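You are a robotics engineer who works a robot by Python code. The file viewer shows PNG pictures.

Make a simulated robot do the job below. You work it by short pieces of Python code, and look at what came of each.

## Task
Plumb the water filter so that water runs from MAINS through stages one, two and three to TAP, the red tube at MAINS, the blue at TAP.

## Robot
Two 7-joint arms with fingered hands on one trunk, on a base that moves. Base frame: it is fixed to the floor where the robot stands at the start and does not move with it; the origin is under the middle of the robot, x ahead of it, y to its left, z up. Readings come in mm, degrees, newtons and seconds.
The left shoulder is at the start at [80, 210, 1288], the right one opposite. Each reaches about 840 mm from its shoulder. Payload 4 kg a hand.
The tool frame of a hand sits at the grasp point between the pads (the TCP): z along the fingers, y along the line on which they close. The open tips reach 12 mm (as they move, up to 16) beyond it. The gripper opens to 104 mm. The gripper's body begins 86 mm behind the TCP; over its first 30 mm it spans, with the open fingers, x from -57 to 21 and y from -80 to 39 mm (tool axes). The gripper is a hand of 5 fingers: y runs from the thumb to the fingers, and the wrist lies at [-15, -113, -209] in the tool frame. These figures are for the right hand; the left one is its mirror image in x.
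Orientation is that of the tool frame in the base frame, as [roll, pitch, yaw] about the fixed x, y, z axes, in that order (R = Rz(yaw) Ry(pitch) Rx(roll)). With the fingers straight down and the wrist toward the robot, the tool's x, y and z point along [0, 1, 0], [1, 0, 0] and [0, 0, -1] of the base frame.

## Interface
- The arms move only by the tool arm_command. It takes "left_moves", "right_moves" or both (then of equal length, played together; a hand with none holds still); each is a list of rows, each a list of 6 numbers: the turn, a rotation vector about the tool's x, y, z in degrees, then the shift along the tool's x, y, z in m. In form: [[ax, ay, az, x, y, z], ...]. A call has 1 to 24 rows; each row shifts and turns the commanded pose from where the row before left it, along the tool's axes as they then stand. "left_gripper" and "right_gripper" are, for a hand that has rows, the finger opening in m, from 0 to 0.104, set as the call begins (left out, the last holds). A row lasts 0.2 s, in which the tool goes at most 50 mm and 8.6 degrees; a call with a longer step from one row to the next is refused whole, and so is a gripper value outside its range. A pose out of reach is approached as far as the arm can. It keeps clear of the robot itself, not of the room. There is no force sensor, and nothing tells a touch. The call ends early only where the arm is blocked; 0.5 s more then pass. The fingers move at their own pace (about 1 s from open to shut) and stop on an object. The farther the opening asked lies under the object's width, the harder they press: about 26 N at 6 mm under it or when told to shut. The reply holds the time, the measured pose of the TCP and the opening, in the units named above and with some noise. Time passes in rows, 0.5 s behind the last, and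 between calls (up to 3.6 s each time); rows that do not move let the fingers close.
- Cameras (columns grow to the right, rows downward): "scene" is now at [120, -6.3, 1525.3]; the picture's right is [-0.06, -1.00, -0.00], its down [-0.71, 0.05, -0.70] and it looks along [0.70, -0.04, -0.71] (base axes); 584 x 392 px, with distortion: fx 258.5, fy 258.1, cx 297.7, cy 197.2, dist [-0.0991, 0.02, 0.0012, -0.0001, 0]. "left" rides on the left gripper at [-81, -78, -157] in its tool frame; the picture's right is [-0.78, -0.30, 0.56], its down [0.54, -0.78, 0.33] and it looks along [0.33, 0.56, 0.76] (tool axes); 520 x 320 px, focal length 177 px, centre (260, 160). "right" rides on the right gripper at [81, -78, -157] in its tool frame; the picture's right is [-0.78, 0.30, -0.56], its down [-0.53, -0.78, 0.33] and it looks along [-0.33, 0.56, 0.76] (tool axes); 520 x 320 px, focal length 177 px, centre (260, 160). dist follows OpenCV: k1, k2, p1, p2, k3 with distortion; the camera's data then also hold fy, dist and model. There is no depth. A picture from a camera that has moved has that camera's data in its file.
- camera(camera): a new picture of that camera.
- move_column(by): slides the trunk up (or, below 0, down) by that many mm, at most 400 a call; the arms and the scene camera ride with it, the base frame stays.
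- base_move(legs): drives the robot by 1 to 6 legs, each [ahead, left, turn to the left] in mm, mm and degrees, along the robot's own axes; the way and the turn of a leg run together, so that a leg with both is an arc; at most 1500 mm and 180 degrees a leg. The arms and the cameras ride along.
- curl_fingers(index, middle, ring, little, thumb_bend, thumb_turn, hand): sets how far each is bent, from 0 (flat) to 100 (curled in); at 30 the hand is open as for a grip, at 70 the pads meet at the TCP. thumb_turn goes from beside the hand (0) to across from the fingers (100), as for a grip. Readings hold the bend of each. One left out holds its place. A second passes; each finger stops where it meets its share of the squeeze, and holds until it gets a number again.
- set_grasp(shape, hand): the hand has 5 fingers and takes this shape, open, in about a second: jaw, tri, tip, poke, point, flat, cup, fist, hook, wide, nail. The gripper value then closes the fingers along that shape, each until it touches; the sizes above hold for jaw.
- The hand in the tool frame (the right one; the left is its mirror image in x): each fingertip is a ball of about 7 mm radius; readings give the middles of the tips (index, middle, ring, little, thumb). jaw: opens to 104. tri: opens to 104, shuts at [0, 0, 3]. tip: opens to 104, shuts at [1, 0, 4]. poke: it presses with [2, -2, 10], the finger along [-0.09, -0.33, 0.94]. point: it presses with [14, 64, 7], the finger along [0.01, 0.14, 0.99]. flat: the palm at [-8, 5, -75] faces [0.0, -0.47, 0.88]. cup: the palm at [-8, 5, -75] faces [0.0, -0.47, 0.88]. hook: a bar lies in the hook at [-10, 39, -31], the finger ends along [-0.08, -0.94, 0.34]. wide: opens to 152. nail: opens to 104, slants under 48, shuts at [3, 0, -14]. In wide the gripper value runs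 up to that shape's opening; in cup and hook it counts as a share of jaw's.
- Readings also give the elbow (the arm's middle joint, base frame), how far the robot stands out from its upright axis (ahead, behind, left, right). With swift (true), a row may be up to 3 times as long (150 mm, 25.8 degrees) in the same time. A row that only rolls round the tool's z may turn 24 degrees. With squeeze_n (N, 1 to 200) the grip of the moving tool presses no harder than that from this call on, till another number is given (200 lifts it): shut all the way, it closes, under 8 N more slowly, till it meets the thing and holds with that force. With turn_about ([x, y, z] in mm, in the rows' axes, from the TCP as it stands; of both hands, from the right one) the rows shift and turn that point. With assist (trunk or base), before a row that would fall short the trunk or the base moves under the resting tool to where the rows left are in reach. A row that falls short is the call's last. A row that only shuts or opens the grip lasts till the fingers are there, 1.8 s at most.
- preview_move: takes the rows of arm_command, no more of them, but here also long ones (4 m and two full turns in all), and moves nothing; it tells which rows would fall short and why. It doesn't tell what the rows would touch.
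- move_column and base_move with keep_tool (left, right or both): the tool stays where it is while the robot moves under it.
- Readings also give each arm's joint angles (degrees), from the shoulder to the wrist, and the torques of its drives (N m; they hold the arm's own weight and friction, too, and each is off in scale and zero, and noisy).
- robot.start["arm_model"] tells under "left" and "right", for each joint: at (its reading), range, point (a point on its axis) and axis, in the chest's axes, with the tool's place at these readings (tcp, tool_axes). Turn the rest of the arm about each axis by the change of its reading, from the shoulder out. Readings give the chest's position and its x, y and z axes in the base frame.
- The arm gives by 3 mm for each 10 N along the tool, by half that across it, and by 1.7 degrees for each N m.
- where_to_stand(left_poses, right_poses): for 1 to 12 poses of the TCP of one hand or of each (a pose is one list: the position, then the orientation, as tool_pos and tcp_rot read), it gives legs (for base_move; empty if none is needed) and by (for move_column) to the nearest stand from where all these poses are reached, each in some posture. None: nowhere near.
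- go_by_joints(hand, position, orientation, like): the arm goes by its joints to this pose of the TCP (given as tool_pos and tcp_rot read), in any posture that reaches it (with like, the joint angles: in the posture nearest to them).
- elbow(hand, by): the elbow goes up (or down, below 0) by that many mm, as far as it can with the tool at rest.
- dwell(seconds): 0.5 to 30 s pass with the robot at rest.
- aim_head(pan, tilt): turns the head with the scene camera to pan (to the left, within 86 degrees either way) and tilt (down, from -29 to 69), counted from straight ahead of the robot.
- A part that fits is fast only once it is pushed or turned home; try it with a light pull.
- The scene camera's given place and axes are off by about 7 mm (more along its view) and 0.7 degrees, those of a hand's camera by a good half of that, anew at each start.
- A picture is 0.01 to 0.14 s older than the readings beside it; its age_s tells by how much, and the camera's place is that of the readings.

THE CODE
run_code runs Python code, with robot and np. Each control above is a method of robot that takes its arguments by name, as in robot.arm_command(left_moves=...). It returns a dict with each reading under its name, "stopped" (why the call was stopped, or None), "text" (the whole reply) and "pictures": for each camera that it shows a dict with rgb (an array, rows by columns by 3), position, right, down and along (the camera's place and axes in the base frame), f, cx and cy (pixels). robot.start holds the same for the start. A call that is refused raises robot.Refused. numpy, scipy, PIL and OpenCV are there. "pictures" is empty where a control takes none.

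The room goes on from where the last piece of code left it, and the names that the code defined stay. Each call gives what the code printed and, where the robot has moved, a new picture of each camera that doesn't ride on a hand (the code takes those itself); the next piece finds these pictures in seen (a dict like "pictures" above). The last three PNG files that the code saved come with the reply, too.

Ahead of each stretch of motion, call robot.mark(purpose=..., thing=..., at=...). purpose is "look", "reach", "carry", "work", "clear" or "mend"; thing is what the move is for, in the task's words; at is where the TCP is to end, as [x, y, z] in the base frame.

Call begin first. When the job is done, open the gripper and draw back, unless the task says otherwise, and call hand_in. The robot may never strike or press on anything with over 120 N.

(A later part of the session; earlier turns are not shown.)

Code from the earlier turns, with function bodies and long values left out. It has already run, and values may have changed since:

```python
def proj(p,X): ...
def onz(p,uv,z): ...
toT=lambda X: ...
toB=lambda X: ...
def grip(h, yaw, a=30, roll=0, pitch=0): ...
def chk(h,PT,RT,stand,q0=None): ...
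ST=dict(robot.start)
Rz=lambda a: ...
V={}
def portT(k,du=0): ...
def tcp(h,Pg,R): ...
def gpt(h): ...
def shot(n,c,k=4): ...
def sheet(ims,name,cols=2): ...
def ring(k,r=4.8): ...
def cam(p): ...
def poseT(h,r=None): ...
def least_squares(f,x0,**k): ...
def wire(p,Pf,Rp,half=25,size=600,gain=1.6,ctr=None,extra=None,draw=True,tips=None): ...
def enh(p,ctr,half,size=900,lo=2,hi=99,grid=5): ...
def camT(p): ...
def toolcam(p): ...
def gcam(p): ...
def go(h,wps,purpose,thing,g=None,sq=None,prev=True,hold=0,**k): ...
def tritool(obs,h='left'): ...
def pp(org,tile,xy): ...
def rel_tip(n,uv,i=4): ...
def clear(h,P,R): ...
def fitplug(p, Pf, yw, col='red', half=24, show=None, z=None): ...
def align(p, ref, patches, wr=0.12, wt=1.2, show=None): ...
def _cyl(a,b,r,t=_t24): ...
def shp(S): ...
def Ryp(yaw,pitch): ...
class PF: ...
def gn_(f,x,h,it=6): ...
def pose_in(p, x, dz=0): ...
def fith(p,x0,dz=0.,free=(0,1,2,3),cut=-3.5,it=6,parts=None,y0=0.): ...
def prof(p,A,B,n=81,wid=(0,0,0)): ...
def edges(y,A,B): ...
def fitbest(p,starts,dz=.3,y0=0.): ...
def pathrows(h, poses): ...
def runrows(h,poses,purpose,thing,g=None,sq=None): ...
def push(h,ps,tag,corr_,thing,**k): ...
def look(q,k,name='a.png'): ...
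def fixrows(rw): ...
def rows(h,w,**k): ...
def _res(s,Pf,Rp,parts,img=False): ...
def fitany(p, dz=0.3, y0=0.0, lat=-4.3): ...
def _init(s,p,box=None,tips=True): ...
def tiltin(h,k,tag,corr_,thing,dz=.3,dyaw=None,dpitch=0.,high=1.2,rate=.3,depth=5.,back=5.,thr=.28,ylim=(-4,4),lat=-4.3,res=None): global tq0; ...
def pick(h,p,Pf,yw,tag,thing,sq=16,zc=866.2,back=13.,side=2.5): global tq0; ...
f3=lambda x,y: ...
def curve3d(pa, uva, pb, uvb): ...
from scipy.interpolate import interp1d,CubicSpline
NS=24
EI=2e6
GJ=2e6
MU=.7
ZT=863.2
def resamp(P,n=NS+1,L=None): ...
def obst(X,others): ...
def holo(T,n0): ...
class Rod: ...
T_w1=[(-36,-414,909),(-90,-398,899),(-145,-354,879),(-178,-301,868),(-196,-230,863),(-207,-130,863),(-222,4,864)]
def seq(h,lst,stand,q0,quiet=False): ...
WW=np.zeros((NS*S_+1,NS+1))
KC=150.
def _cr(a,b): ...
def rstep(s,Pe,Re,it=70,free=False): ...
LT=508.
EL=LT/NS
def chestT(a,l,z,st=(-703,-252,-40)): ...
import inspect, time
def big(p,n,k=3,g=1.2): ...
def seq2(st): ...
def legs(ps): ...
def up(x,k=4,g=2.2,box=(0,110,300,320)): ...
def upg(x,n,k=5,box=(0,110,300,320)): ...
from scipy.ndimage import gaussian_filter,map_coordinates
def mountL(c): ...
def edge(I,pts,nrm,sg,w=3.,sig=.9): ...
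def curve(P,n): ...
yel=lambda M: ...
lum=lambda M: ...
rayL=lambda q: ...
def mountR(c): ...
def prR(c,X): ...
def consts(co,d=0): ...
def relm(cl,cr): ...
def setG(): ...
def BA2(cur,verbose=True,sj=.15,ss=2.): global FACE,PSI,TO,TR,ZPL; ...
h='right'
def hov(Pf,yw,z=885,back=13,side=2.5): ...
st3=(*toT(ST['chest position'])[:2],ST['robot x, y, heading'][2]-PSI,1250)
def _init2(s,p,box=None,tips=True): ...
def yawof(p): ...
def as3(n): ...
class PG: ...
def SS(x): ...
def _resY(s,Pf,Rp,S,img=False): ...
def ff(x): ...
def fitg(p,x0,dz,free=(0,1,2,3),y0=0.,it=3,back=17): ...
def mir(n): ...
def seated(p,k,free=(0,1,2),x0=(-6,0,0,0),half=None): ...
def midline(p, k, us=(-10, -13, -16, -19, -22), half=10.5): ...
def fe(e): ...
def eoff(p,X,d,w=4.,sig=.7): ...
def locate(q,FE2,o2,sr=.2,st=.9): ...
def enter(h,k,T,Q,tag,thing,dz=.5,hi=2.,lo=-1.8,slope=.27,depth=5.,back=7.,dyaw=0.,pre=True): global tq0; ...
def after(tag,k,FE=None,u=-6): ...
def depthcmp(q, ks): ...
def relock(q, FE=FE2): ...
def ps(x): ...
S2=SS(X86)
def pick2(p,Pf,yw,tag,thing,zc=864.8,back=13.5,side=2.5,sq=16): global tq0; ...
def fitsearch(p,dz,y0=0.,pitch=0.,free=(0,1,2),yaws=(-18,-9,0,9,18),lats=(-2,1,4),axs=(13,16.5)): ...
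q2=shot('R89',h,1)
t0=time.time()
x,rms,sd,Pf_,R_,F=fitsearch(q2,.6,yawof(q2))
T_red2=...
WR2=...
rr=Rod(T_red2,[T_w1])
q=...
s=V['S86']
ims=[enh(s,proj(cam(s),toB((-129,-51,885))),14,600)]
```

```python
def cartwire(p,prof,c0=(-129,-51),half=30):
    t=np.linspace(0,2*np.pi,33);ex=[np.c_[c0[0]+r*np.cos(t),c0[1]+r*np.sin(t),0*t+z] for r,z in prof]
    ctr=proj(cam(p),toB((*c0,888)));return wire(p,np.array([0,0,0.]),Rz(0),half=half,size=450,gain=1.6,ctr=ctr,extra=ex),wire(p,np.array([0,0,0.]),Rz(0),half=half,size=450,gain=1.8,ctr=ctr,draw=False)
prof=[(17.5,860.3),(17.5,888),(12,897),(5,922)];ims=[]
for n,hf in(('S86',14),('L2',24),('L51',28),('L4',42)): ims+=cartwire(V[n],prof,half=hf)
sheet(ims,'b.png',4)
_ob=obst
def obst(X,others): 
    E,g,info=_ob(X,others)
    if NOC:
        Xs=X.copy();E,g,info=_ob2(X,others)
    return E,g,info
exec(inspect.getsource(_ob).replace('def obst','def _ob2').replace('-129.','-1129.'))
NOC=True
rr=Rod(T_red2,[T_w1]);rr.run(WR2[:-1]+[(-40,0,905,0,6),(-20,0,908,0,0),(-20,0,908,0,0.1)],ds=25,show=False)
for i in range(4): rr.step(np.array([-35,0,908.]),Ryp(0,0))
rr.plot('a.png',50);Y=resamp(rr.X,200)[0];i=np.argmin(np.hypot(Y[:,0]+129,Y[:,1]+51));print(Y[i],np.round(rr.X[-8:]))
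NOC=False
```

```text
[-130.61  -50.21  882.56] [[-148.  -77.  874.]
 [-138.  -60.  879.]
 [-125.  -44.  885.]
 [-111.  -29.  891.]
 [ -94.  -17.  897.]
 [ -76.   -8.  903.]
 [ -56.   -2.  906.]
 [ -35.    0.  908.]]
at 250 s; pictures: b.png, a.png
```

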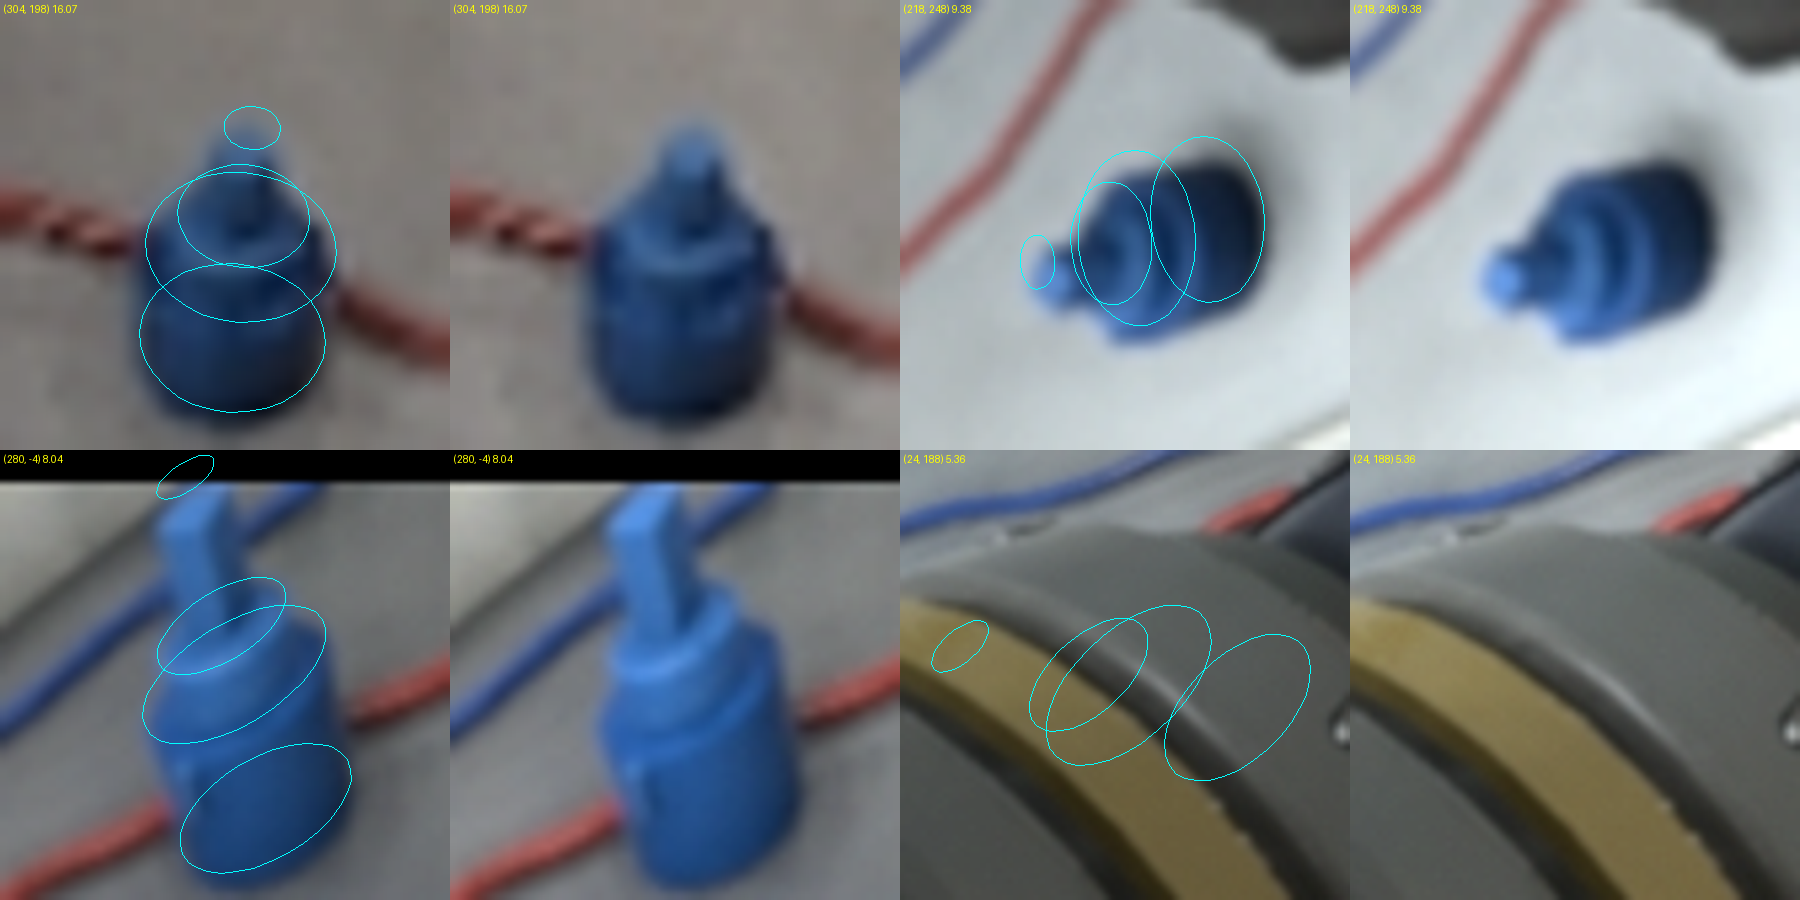

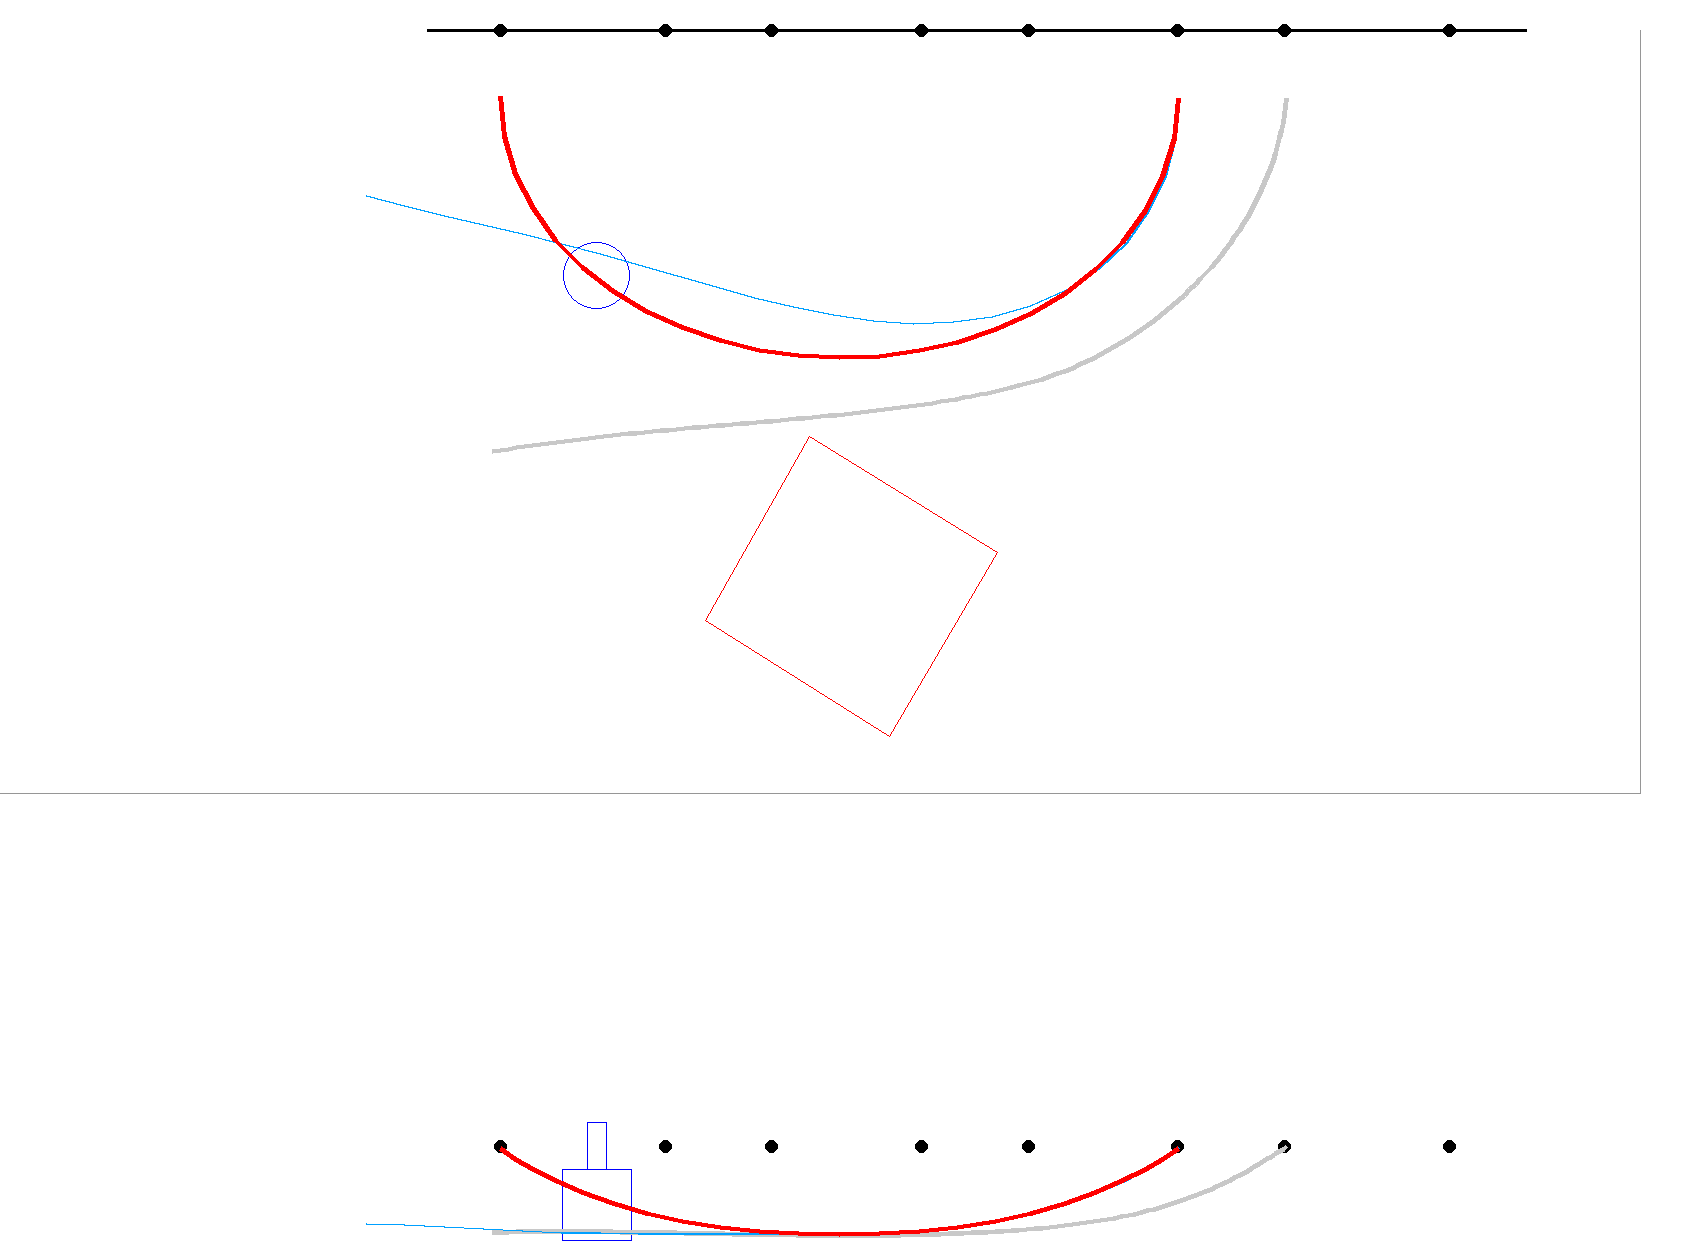

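```python
CX,CY=-131.5,-50.
def obst(X,others):
    E,g,info=_ob2(X,others);v=X[:,:2]-[CX,CY];r=np.linalg.norm(v,axis=1)+1e-9;tot=np.zeros(3);mom=np.zeros(3)
    for R0,zt in((17.5,886),(12.5,895.5),(5,919.5)):
        a=r-(R0-1);b=X[:,2]-(zt-1);out=(a>0)&(b>0);d=np.where(out,np.hypot(a,b),np.maximum(a,b))-4.
        nr=np.where(out,a/(np.hypot(a,b)+1e-9),a>=b);nz=np.where(out,b/(np.hypot(a,b)+1e-9),b>a);n=np.c_[v/r[:,None]*nr[:,None],nz];m=d<0
        E+=.5*KC*np.sum(d[m]**2);f=KC*d[m,None]*n[m];g[m]+=f;tot+=f.sum(0);mom+=np.cross(X[m]-[CX,CY,860.3],f).sum(0)
    info['cart']=tot;info['stem']=0*tot;global LASTC;LASTC=(tot,np.linalg.norm(mom[:2])+17.5*tot[2]);return E,g,info
def runred(W,T=T_red2,creep=0,ds=18,verbose=False):
    rr=Rod(T,[T_w1]);W=np.array(W,float);L=np.r_[0,np.cumsum(np.maximum(np.linalg.norm(np.diff(W[:,:3],axis=0),axis=1),3*np.abs(np.diff(W[:,3]))))]
    ss=np.r_[np.arange(0,L[-5],28),np.linspace(L[-5],L[-1],int((L[-1]-L[-5])/9))];out=[]
    for s_,x in zip(ss,interp1d(L,W,axis=0)(ss)):
        Re=Ryp(x[3],x[4]+creep*min(1,s_/L[-4])*(x[0]<-30));rr.step(x[:3]-15*Re[:,0],Re);Y=resamp(rr.X,300)[0];i=np.argmin(np.hypot(Y[:,0]-CX,Y[:,1]-CY));rr.f(rr.X[1:-1].ravel())
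        rs=np.hypot(Y[i,0]-CX,Y[i,1]-CY)*np.sign(-(Y[i,0]-CX)+(Y[i,1]-CY));out.append((x,rs,Y[i,2],LASTC,rr.hist[-1]))
        if verbose: print(np.round(x),'r %.0f z %.0f'%(rs,Y[i,2]),'F',np.round(LASTC[0]),'tip %.1f'%(LASTC[1]/1e3),'pM %.0f yM %.0f tray %.0f'%(rr.hist[-1]['pitchM']/1e3,rr.hist[-1]['yawM']/1e3,rr.hist[-1]['tray']))
    return rr,out
print(WW.shape)
WR3=[(-84,85,868,75,0),(-80,87,900,77,6),(-72,88,975,79,24),(-86,76,1050,72,42),(-112,48,1050,50,40),(-85,12,1005,25,24),(-50,-10,960,10,10),(-45,-10,922,8,8),(-45,-1,903,0,9),(-32,0,904,0,9),(-21,0,908,0,0)]
rr,out=runred(WR3,creep=5,verbose=True)
```

```text
(73, 25)
[-84.  85. 868.  75.   0.] r -20 z 863 F [-132.   33.    0.] tip 0.4 pM -4 yM 7 tray 0
[-81.  87. 896.  77.   5.] r -20 z 870 F [-134.   43.    0.] tip 1.4 pM -7 yM 2 tray 0
[-77.  87. 924.  78.  12.] r -20 z 879 F [-81.  28.   0.] tip 1.6 pM -8 yM -1 tray 0
[-75.  88. 951.  78.  18.] r -20 z 888 F [0. 0. 0.] tip 0.0 pM -7 yM -3 tray 0
[-73.  87. 979.  79.  25.] r -25 z 901 F [0. 0. 0.] tip 0.0 pM -5 yM -2 tray 0
[ -78.   83. 1006.   76.   32.] r -23 z 916 F [0. 0. 0.] tip 0.0 pM -3 yM 0 tray 0
[ -83.   79. 1034.   74.   38.] r -21 z 934 F [0. 0. 0.] tip 0.0 pM -0 yM 3 tray 0
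[ -90.   71. 1050.   68.   42.] r -13 z 946 F [0. 0. 0.] tip 0.0 pM 0 yM 6 tray 0
[-101.   59. 1050.   59.   41.] r 3 z 948 F [0. 0. 0.] tip 0.0 pM -2 yM 9 tray 0
[-112.   48. 1049.   50.   40.] r 19 z 952 F [0. 0. 0.] tip 0.0 pM -5 yM 12 tray 0
[-102.   34. 1033.   40.   34.] r 20 z 948 F [0. 0. 0.] tip 0.0 pM -9 yM 12 tray 0
[ -91.   21. 1016.   31.   28.] r 20 z 944 F [0. 0. 0.] tip 0.0 pM -13 yM 12 tray 0
[-79.   8. 998.  23.  22.] r 17 z 940 F [0. 0. 0.] tip 0.0 pM -14 yM 12 tray 0
[-63.  -2. 977.  16.  15.] r 11 z 929 F [0. 0. 0.] tip 0.0 pM -14 yM 11 tray 0
[-50. -10. 960.  10.  10.] r 7 z 918 F [ 73. -40.   0.] tip 4.7 pM -13 yM 9 tray 0
[-49. -10. 949.   9.   9.] r 8 z 910 F [ 45. -28.   0.] tip 2.5 pM -12 yM 9 tray 0
[-47. -10. 938.   9.   9.] r 8 z 903 F [ 25. -13. -37.] tip 0.2 pM -10 yM 9 tray 0
[-46. -10. 928.   8.   8.] r 9 z 900 F [ 149.   -1. -123.] tip 1.6 pM -3 yM 9 tray 0
[-45.  -8. 918.   6.   8.] r 14 z 891 F [ 230. -217. -113.] tip 5.9 pM -3 yM 7 tray 0
[-45.  -4. 909.   3.   9.] r 20 z 879 F [ 226. -259.    0.] tip 6.4 pM -5 yM 9 tray 0
[-42.  -1. 903.   0.   9.] r 19 z 874 F [ 209. -212.    0.] tip 4.0 pM -3 yM 14 tray 0
[-31.   0. 904.   0.   8.] r 19 z 874 F [ 388. -323.    0.] tip 6.6 pM -3 yM 11 tray 0
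[-21.   0. 908.   0.   0.] r 14 z 890 F [ 349. -302. -118.] tip 10.3 pM -9 yM 11 tray 0
at 250 s; pictures: none, as the robot has not moved
```

```python
g0=gpt(h);WR4=[(-81,86,902,77,6,26),(-73,88,975,79,24,40),(-86,76,1050,72,42,44),(-114,48,1050,50,40,40),(-90,14,1005,26,25,40),(-58,-5,960,10,12,34),(-49,-6,926,5,9,22),(-47,-1.5,904.5,0,9,12)]
A=[(g0+[0,0,12],poseT(h)[1],10)]+[(np.array(w[:3],float),grip(h,w[3],7,0,w[4]),w[5]) for w in WR4]
w=[(tcp(h,x[0],x[1]),)+tuple(x[1:]) for x in A];n=len(rows(h,w,wmax=8.4,ease=False));print(n)
if n<=24:
    go(h,A,'carry','red tube to MAINS',sq=16,wmax=8.4,ease=False)
    q=shot('R90',h,1);print(ST['right_fingertips'],gcam(q),camT(q)[0]);big(q,'a.png')
```

```text
19
19 rows; pinch [-46.08  -2.21 904.56] err [ 0.93 -0.71  0.07] rot err [-0.08  0.19  0.16] open 8.2 q [-19.8, 50.7, 50.6, 62.6, -77.0, -93.7, 107.0] elb [-409.   39. 1048.]
[[1.1, 9.6, 4.1], [-7.4, -1.6, -59.2], [-24.8, -3.7, -66.4], [-37.3, -4.8, -69.9], [3.1, -12.4, 3.3]] [-45.23  -2.44 904.09] [ -10.92   80.11 1086.01]
at 255 s; pictures: scene, a.png
```

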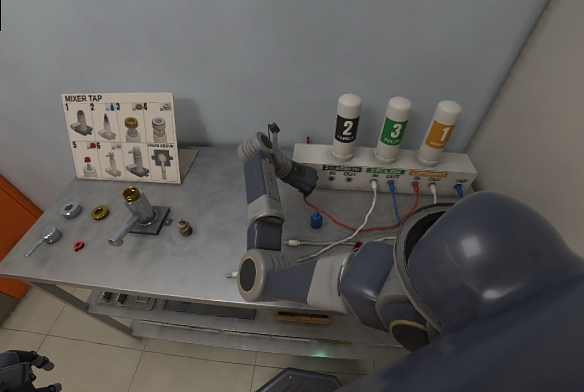

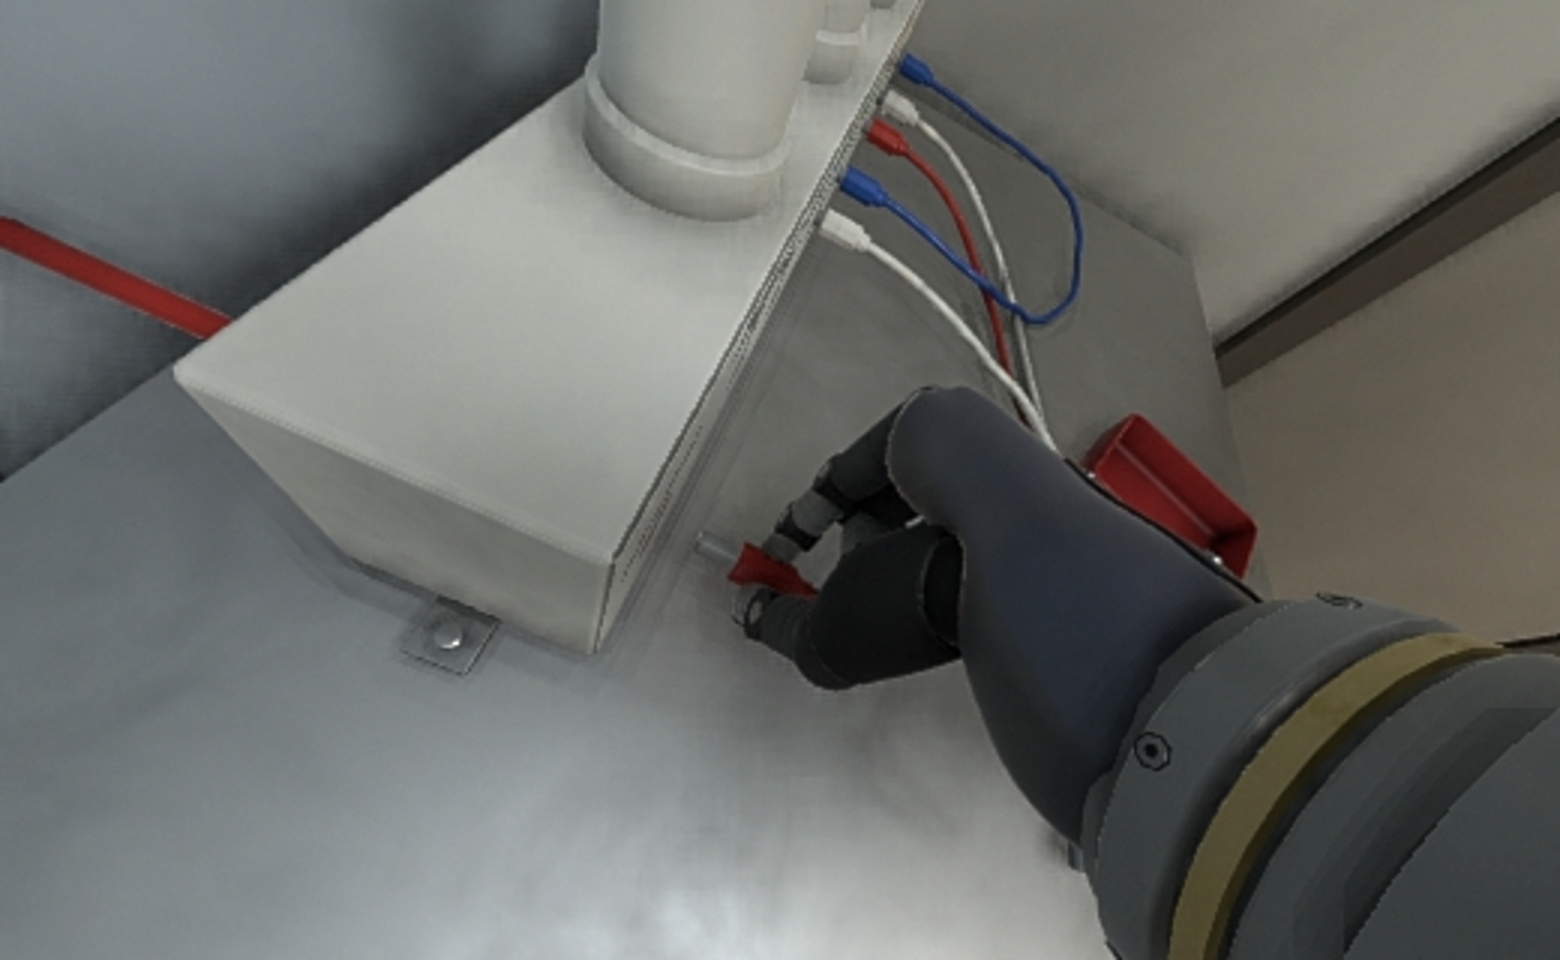

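```python
s=dict(seen['scene']);s['cam']='scene';s['st']=dict(ST);V['S90']=s;s['obs']={};s['stand']=3
sheet([enh(V['S86'],(325,212),32,800),enh(s,(325,212),32,800)],'a.png',2)
p=V['R90'];sheet([enh(p,(232,185),34,900),wire(p,portT('MAINS',-6),Rz(0),half=34,size=900,gain=1.5,ctr=(232,185),extra=[ring('MAINS'),ring('MAINS',12),np.array([[0,37,860.3],[0,37,968.8],[100,37,968.8]]),np.array([[0,37,968.8],[0,-100,968.8]])])],'b.png',2)
```

```text
at 255 s; pictures: a.png, b.png
```

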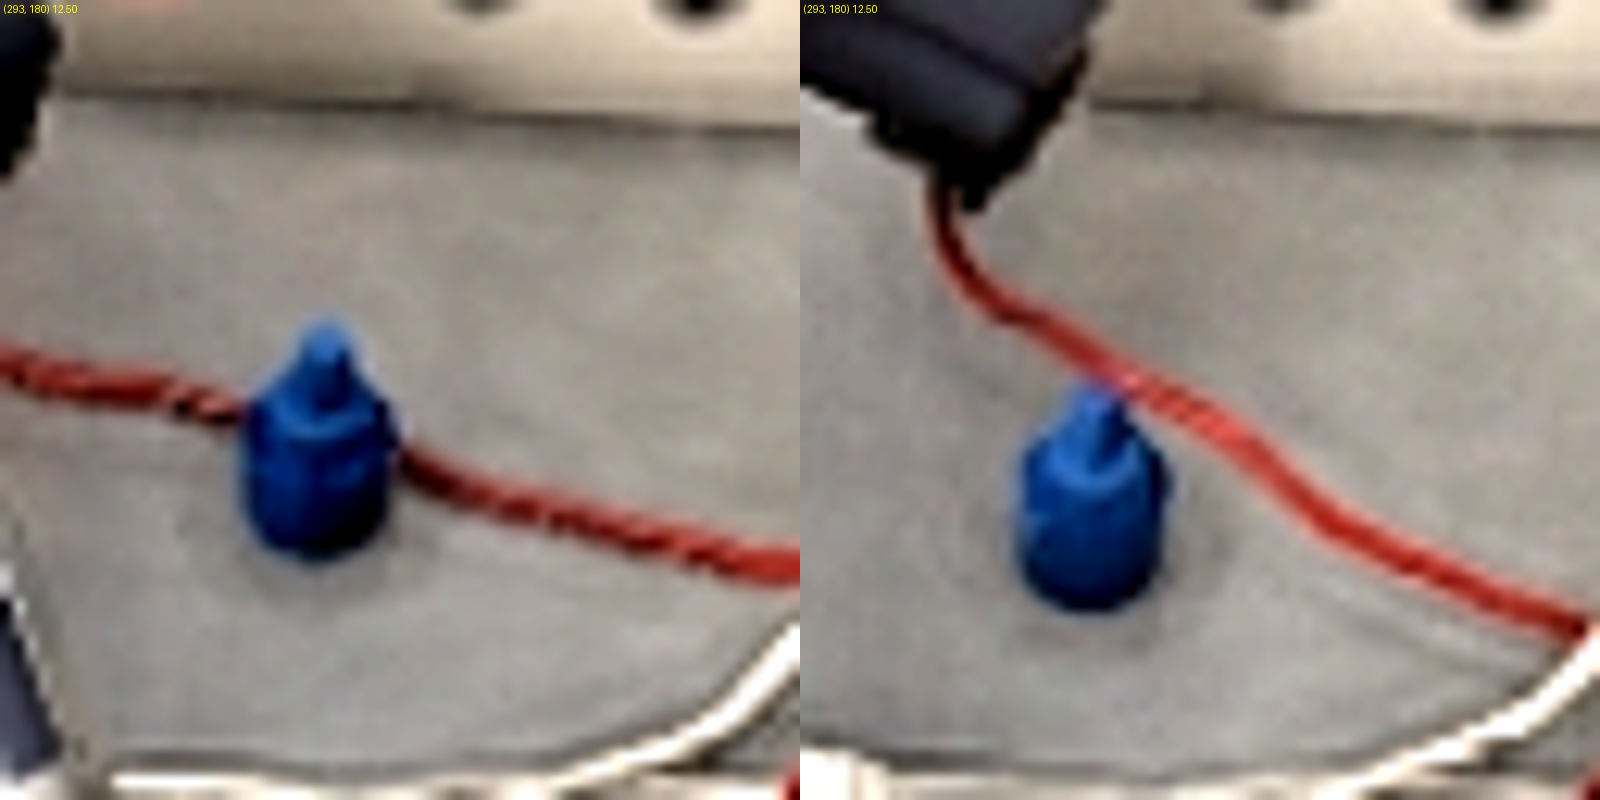

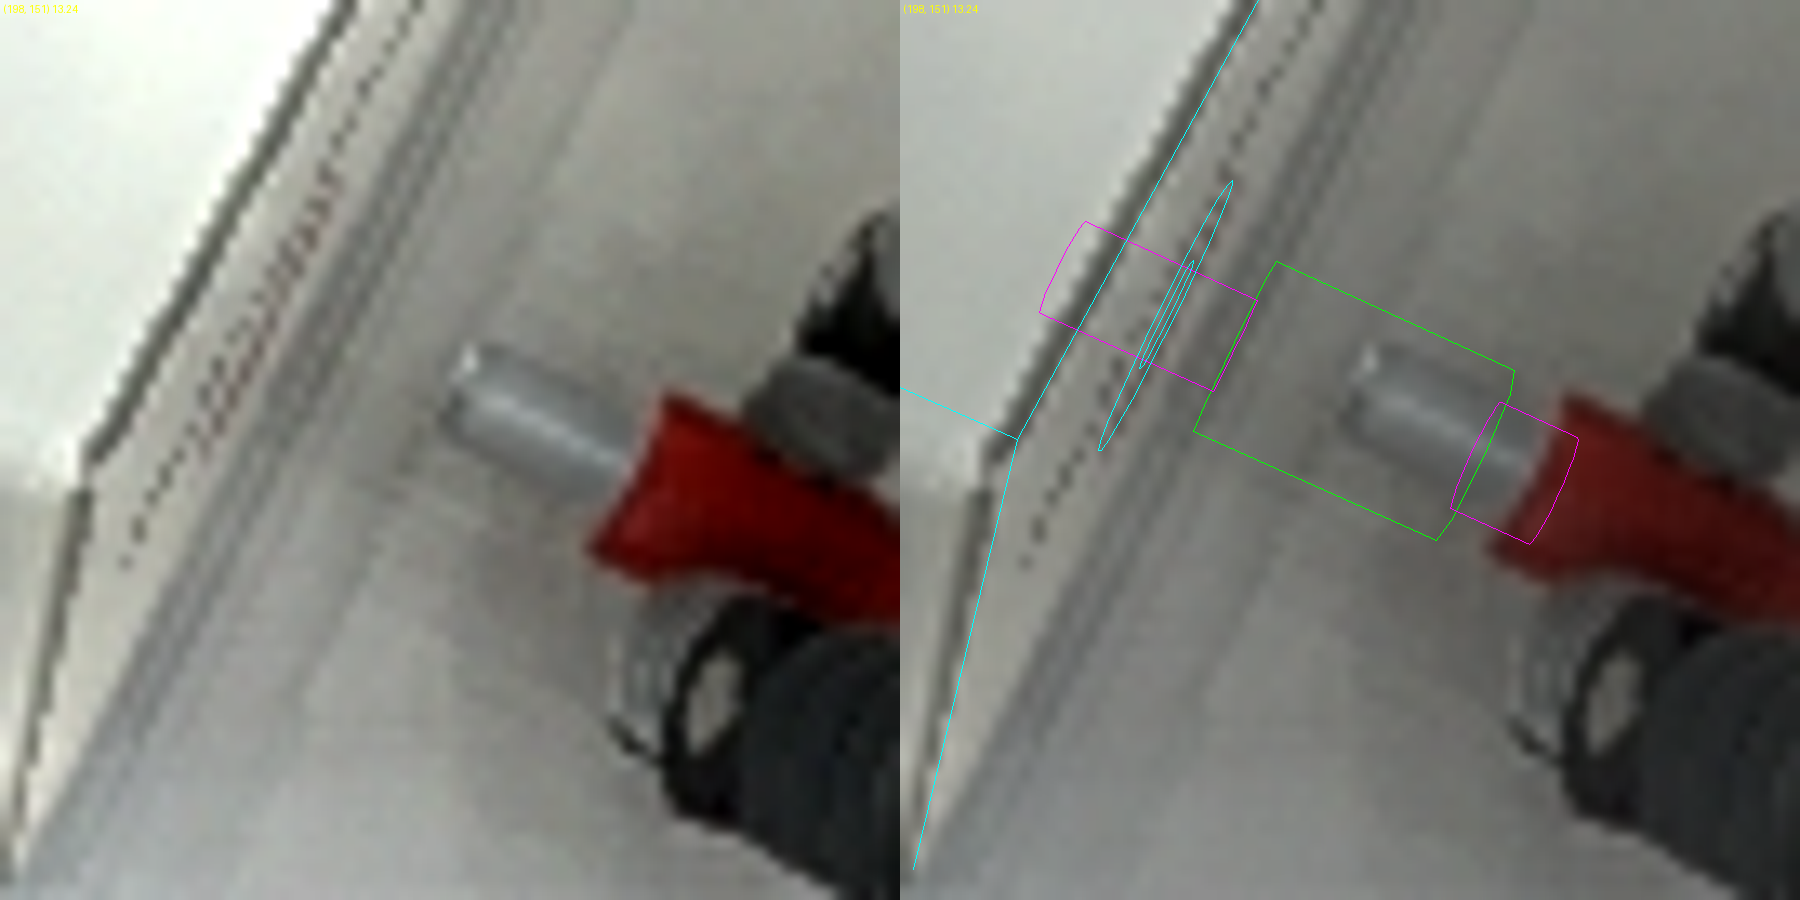

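```python
p=V['R90'];c=cam(p);s=V['S90']
print('cartridge',toT(onz(cam(s),(293+288/12.5-.5,180+552/12.5-.5),860.3)),toT(onz(cam(V['S86']),(293+315/12.5-.5,180+502/12.5-.5),860.3)))
a=p['rgb'].astype(float);red=(a[...,0]-a[...,1])
t=np.arange(-20,20.1,1);prof=[]
for v in t:
    uv=proj(c,toB(portT('MAINS')+np.c_[np.arange(-3,3.1,.5),np.full(13,v),np.zeros(13)]));prof.append(map_coordinates(red,[uv[:,1],uv[:,0]],order=1).mean())
prof=np.array(prof);print(np.round(prof,1));w_=np.clip(prof-np.median(np.r_[prof[:4],prof[-4:]])-1,0,None);print('centre v',(w_*t).sum()/w_.sum())
res_=[]
for pt in(0,4,8,12,16,20,24):
    x,rms,sd,Pf_,R_,F=fitg(p,[13+pt*.12,2.,-2+pt*.4,pt],.6,(0,1,2),0.,it=2);res_.append((x,rms,Pf_,R_,F));print(x,round(rms,4),Pf_+R_[:,0]*S2['Ls']-portT('MAINS'))
x,rms,Pf_,R_,F=min(res_,key=lambda r:r[1])
sheet([enh(V['R89'],(248,188),24,600),enh(p,(248,188),24,600),enh(V['R81'],(248,188),24,600),enh(V['R80'],(248,188),24,600)]+F.ims,'a.png',3)
```

```text
cartridge [-148.78  -44.3   860.29] [-133.57  -50.37  860.29]
[-0.5 -0.4 -0.8 -0.9 -0.7 -0.5  0.3  1.   1.   0.7  0.8  1.   1.1  0.9  0.5  0.3  0.4  0.4  0.2  0.5  0.9  1.1  0.8  0.8  0.9  1.2  0.8  0.8  0.8  0.6  0.8
  0.6  0.4  0.4  0.2 -0.4 -0.9 -1.  -0.7 -0.4 -0.2]
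centre v -1.4039148559885086
[13.15  3.16 -4.25  0.  ] 0.113 [-15.92  -1.46  -3.34]
[13.74  3.48 -3.44  4.  ] 0.1124 [-15.38  -0.75  -1.25]
[14.39  3.52 -1.75  8.  ] 0.1143 [-14.91   0.15   0.93]
[15.14  3.12  0.94 12.  ] 0.1202 [-14.54   1.18   3.19]
[16.01  2.49  3.94 16.  ] 0.1265 [-14.3    2.18   5.55]
[17.21  1.49  8.61 20.  ] 0.131 [-14.15   3.76   8.1 ]
[18.73  0.41 13.56 24.  ] 0.1334 [-14.17   5.46  10.89]
at 255 s; pictures: a.png
```

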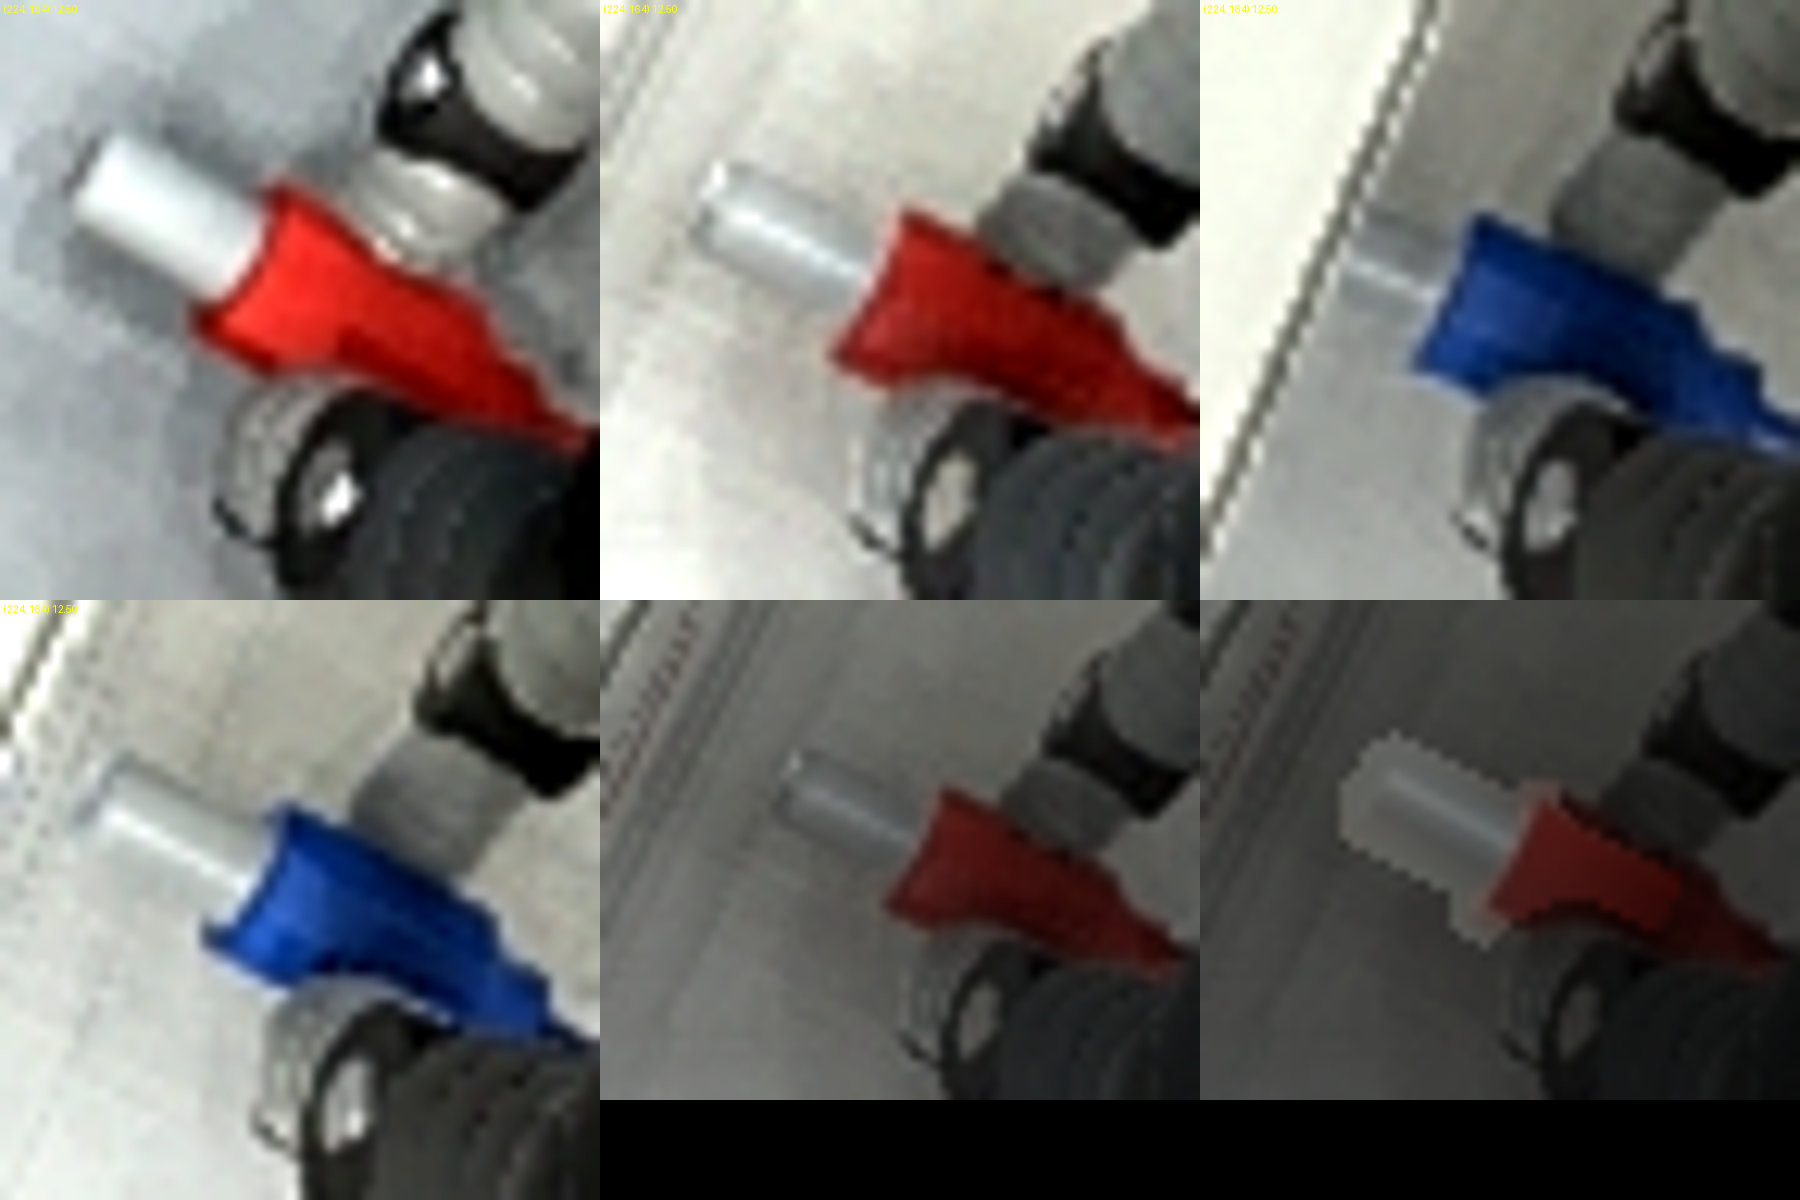

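```python
f12=lambda x,y:(293+(x-800)/12.5-.5,180+y/12.5-.5)
cs=cam(s);pts=[(938,190),(945,245),(975,295),(1030,322),(1080,355),(1125,383),(1180,408),(1250,450),(1315,512),(1400,560),(1500,598),(1580,630)]
top=toT(onz(cs,f12(1096,403),919.5));top0=toT(onz(cam(V['S86']),f12(1125,343),919.5));print(top,top0)
for z in(875,885,895,905,915,922):
    Y=np.array([toT(onz(cs,f12(*q),z)) for q in pts]);Yr=resamp(Y,200)[0];print(z,round(np.min(np.hypot(Yr[:,0]-top[0],Yr[:,1]-top[1])),1),np.round(Y[[0,2,5,8,11],:2]).tolist())
sheet([enh(s,(322,212),22,900,lo=5,hi=95),enh(V['S69'],(322,212),22,900,lo=5,hi=95)],'a.png',2)
```

```text
[-150.36  -43.14  919.49] [-132.55  -49.25  919.49]
875 41.2 [[-49.0, -2.0], [-83.0, -13.0], [-108.0, -51.0], [-144.0, -97.0], [-173.0, -157.0]]
885 33.8 [[-58.0, -2.0], [-92.0, -13.0], [-116.0, -51.0], [-151.0, -96.0], [-180.0, -155.0]]
895 26.4 [[-67.0, -3.0], [-100.0, -14.0], [-124.0, -50.0], [-159.0, -95.0], [-187.0, -153.0]]
905 19.0 [[-76.0, -3.0], [-108.0, -14.0], [-132.0, -50.0], [-166.0, -94.0], [-194.0, -151.0]]
915 11.8 [[-85.0, -3.0], [-117.0, -14.0], [-140.0, -50.0], [-174.0, -92.0], [-201.0, -149.0]]
922 6.9 [[-91.0, -4.0], [-123.0, -14.0], [-146.0, -49.0], [-179.0, -92.0], [-206.0, -147.0]]
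at 255 s; pictures: a.png
```

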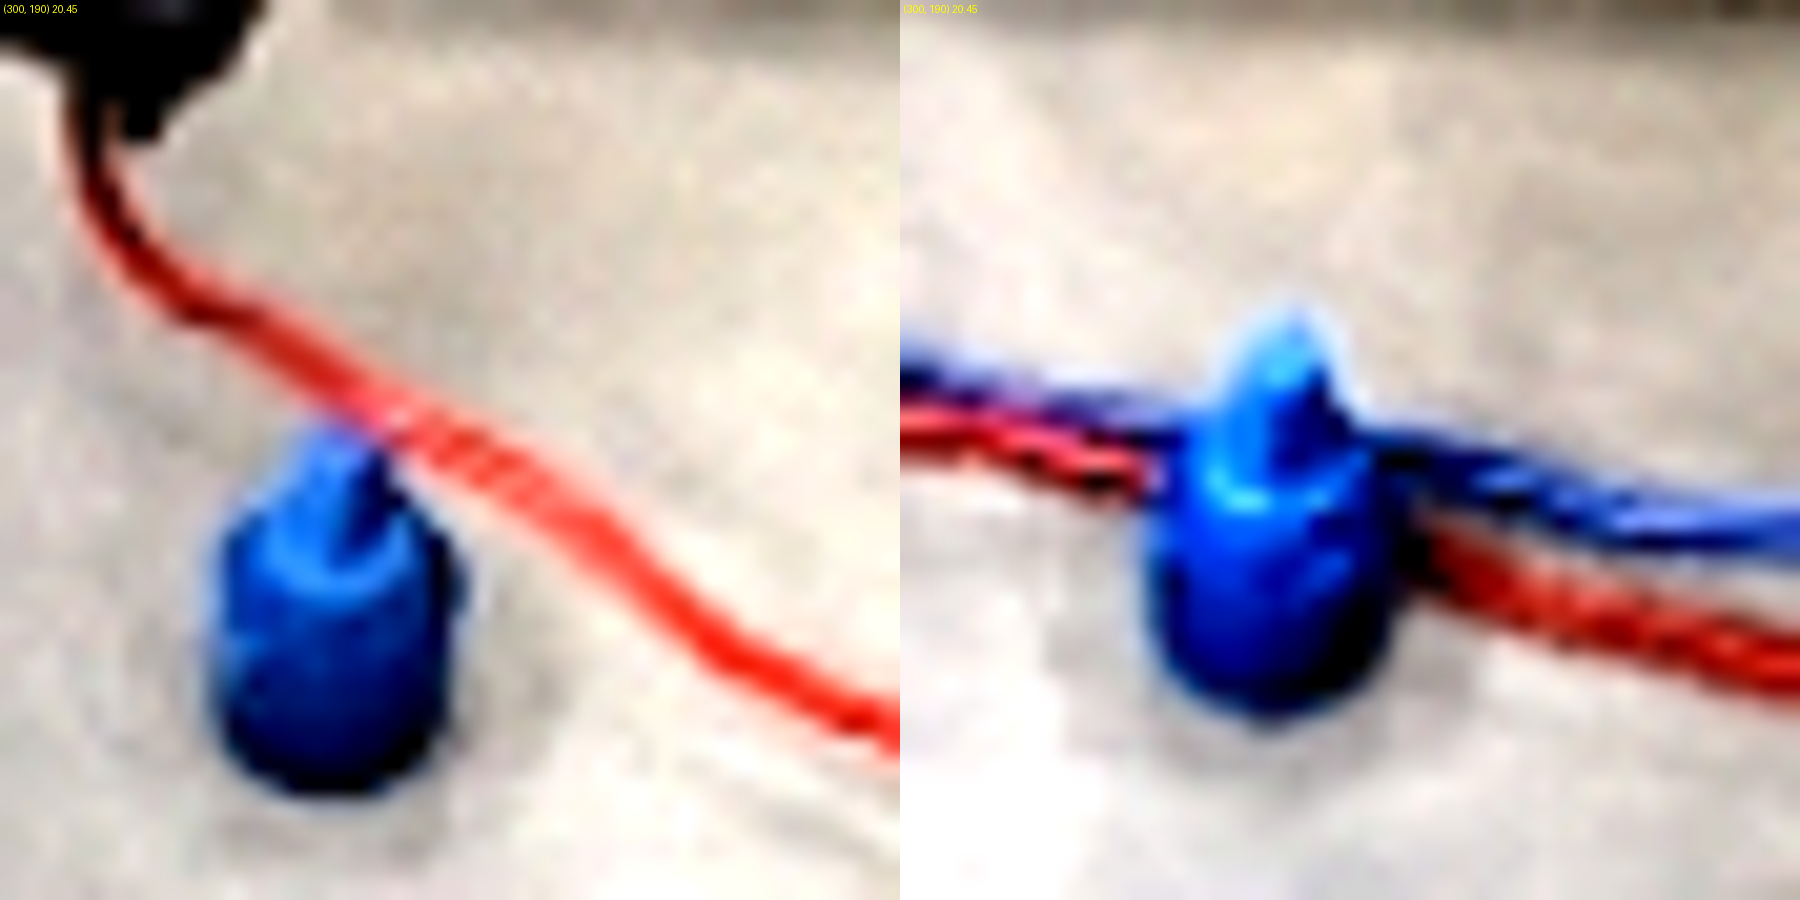

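```python
def plugmid(p,k,col,us=(-11,-14,-17,-20)):
    # picture point of a seated plug's axis, from its outline across the line of sight
    c=cam(p);o=camT(p)[0];a=p['rgb'].astype(float);I={'red':(a[...,0]-a[...,1])/(a.sum(2)+30),'blue':(a[...,2]-a[...,0])/(a.sum(2)+30),'white':a.mean(2)}[col];out=[]
    for u in us:
        X=portT(k,u);d=np.cross([1,0,0],X-o);d/=np.linalg.norm(d);t=np.arange(-15,15.01,.1);uv=proj(c,toB(X+np.outer(t,d)));pr=map_coordinates(I,[uv[:,1],uv[:,0]],order=3,mode='nearest');g=np.gradient(gaussian_filter(pr,5))
        A,B=(t<-4)&(t>-12),(t>4)&(t<12);out.append((t[A][g[A].argmax()],t[B][g[B].argmin()]))
    out=np.array(out);m=np.median(out.mean(1));X=portT(k,-15);return X,d,proj(c,toB(X+m*d)),m,np.median(out[:,1]-out[:,0])
def resect2(p,pts,plugs,sr=.22,st=1.1):
    p.pop('fit',None);p['e']=np.zeros(6);pm=[plugmid(p,*k) for k in plugs];print([(k[0],round(m[3],2),round(m[4],1)) for k,m in zip(plugs,pm)])
    def f(e):
        p['e']=e;c=cam(p);out=[]
        for X,uv,sg in pts: out+=list((proj(c,toB(X))-uv)/sg)
        for X,d,uv,_,_ in pm:
            a,b=proj(c,toB([X,X+[1,0,0]]));n_=np.array([a[1]-b[1],b[0]-a[0]]);out.append((uv-a)@n_/np.linalg.norm(n_)/.3)
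        return np.r_[out,e/np.array([sr]*3+[st]*3)]
    g0=gcam(p);o=least_squares(f,np.zeros(6),loss='soft_l1');f(o.x);print('e',o.x,'res',np.round(o.fun[:-6],1),'g',gcam(p),gcam(p)-g0);return o
p=V['R90'];p.pop('fit',None);p['e']=np.zeros(6)
uvM=proj(cam(p),toB(portT('MAINS')+[0,.2,0]))
resect2(p,[(portT('MAINS'),uvM,.35)],[('3in','white'),('3out','blue'),('1in','red'),('1out','white'),('TAP','blue')])
for pt in(1,4,7): x,rms,sd,Pf_,R_,F=fitg(p,[13.7,3.4,-3.4,pt],.6,(0,1,2),0.,it=2);print(x,Pf_+R_[:,0]*S2['Ls']-portT('MAINS'))
print(clear(h,np.array([-20,0,908.]),grip(h,0,21)))
```

```text
[('3in', np.float64(-0.85), np.float64(10.9)), ('3out', np.float64(1.42), np.float64(14.4)), ('1in', np.float64(1.55), np.float64(13.4)), ('1out', np.float64(0.85), np.float64(13.6)), ('TAP', np.float64(1.85), np.float64(13.7))]
e [ 0.14  0.06  0.01 -0.08  0.28 -0.25] res [-0.   0.   3.4 -0.9 -0.7  0.8 -0.5] g [-45.25  -2.56 904.36] [-0.01 -0.11  0.27]
[13.39  4.02 -5.61  1.  ] [-15.76  -1.43  -2.55]
[13.79  3.88 -4.1   4.  ] [-15.36  -0.81  -0.97]
[14.25  4.01 -3.05  7.  ] [-15.02  -0.16   0.65]
161.2
at 255 s; pictures: none, as the robot has not moved
```

```python
x,rms,sd,Pf_,R_,F=fitg(p,[13.7,3.4,-3.4,4.5],.6,(0,1,2),0.,it=2);T=Pf_+R_[:,0]*S2['Ls'];Q=gcam(p)
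M=Ryp(2.,4.);arm=M@(T-Q);H=portT('MAINS');d1=np.array([-4.,H[1]+.4,H[2]+1.])-arm-Q;print(d1)
ps_=[(d1*a,Ryp(2*a,4*a)) for a in(.35,.75,1,1)]
runrows(h,ps_,'carry','red tube to MAINS');q=shot('R91',h,1);print(gcam(q),gpt(h),'want',Q+d1,ST['right_opening'])
sheet([enh(p,(240,186),32,800),enh(q,(240,186),32,800)],'a.png',2)
```

```text
[11.66  0.1  -0.38]
[-33.17  -2.18 904.16] [-33.71  -1.91 904.72] want [-33.59  -2.45 903.98] 8.3
at 256 s; pictures: scene, a.png
```

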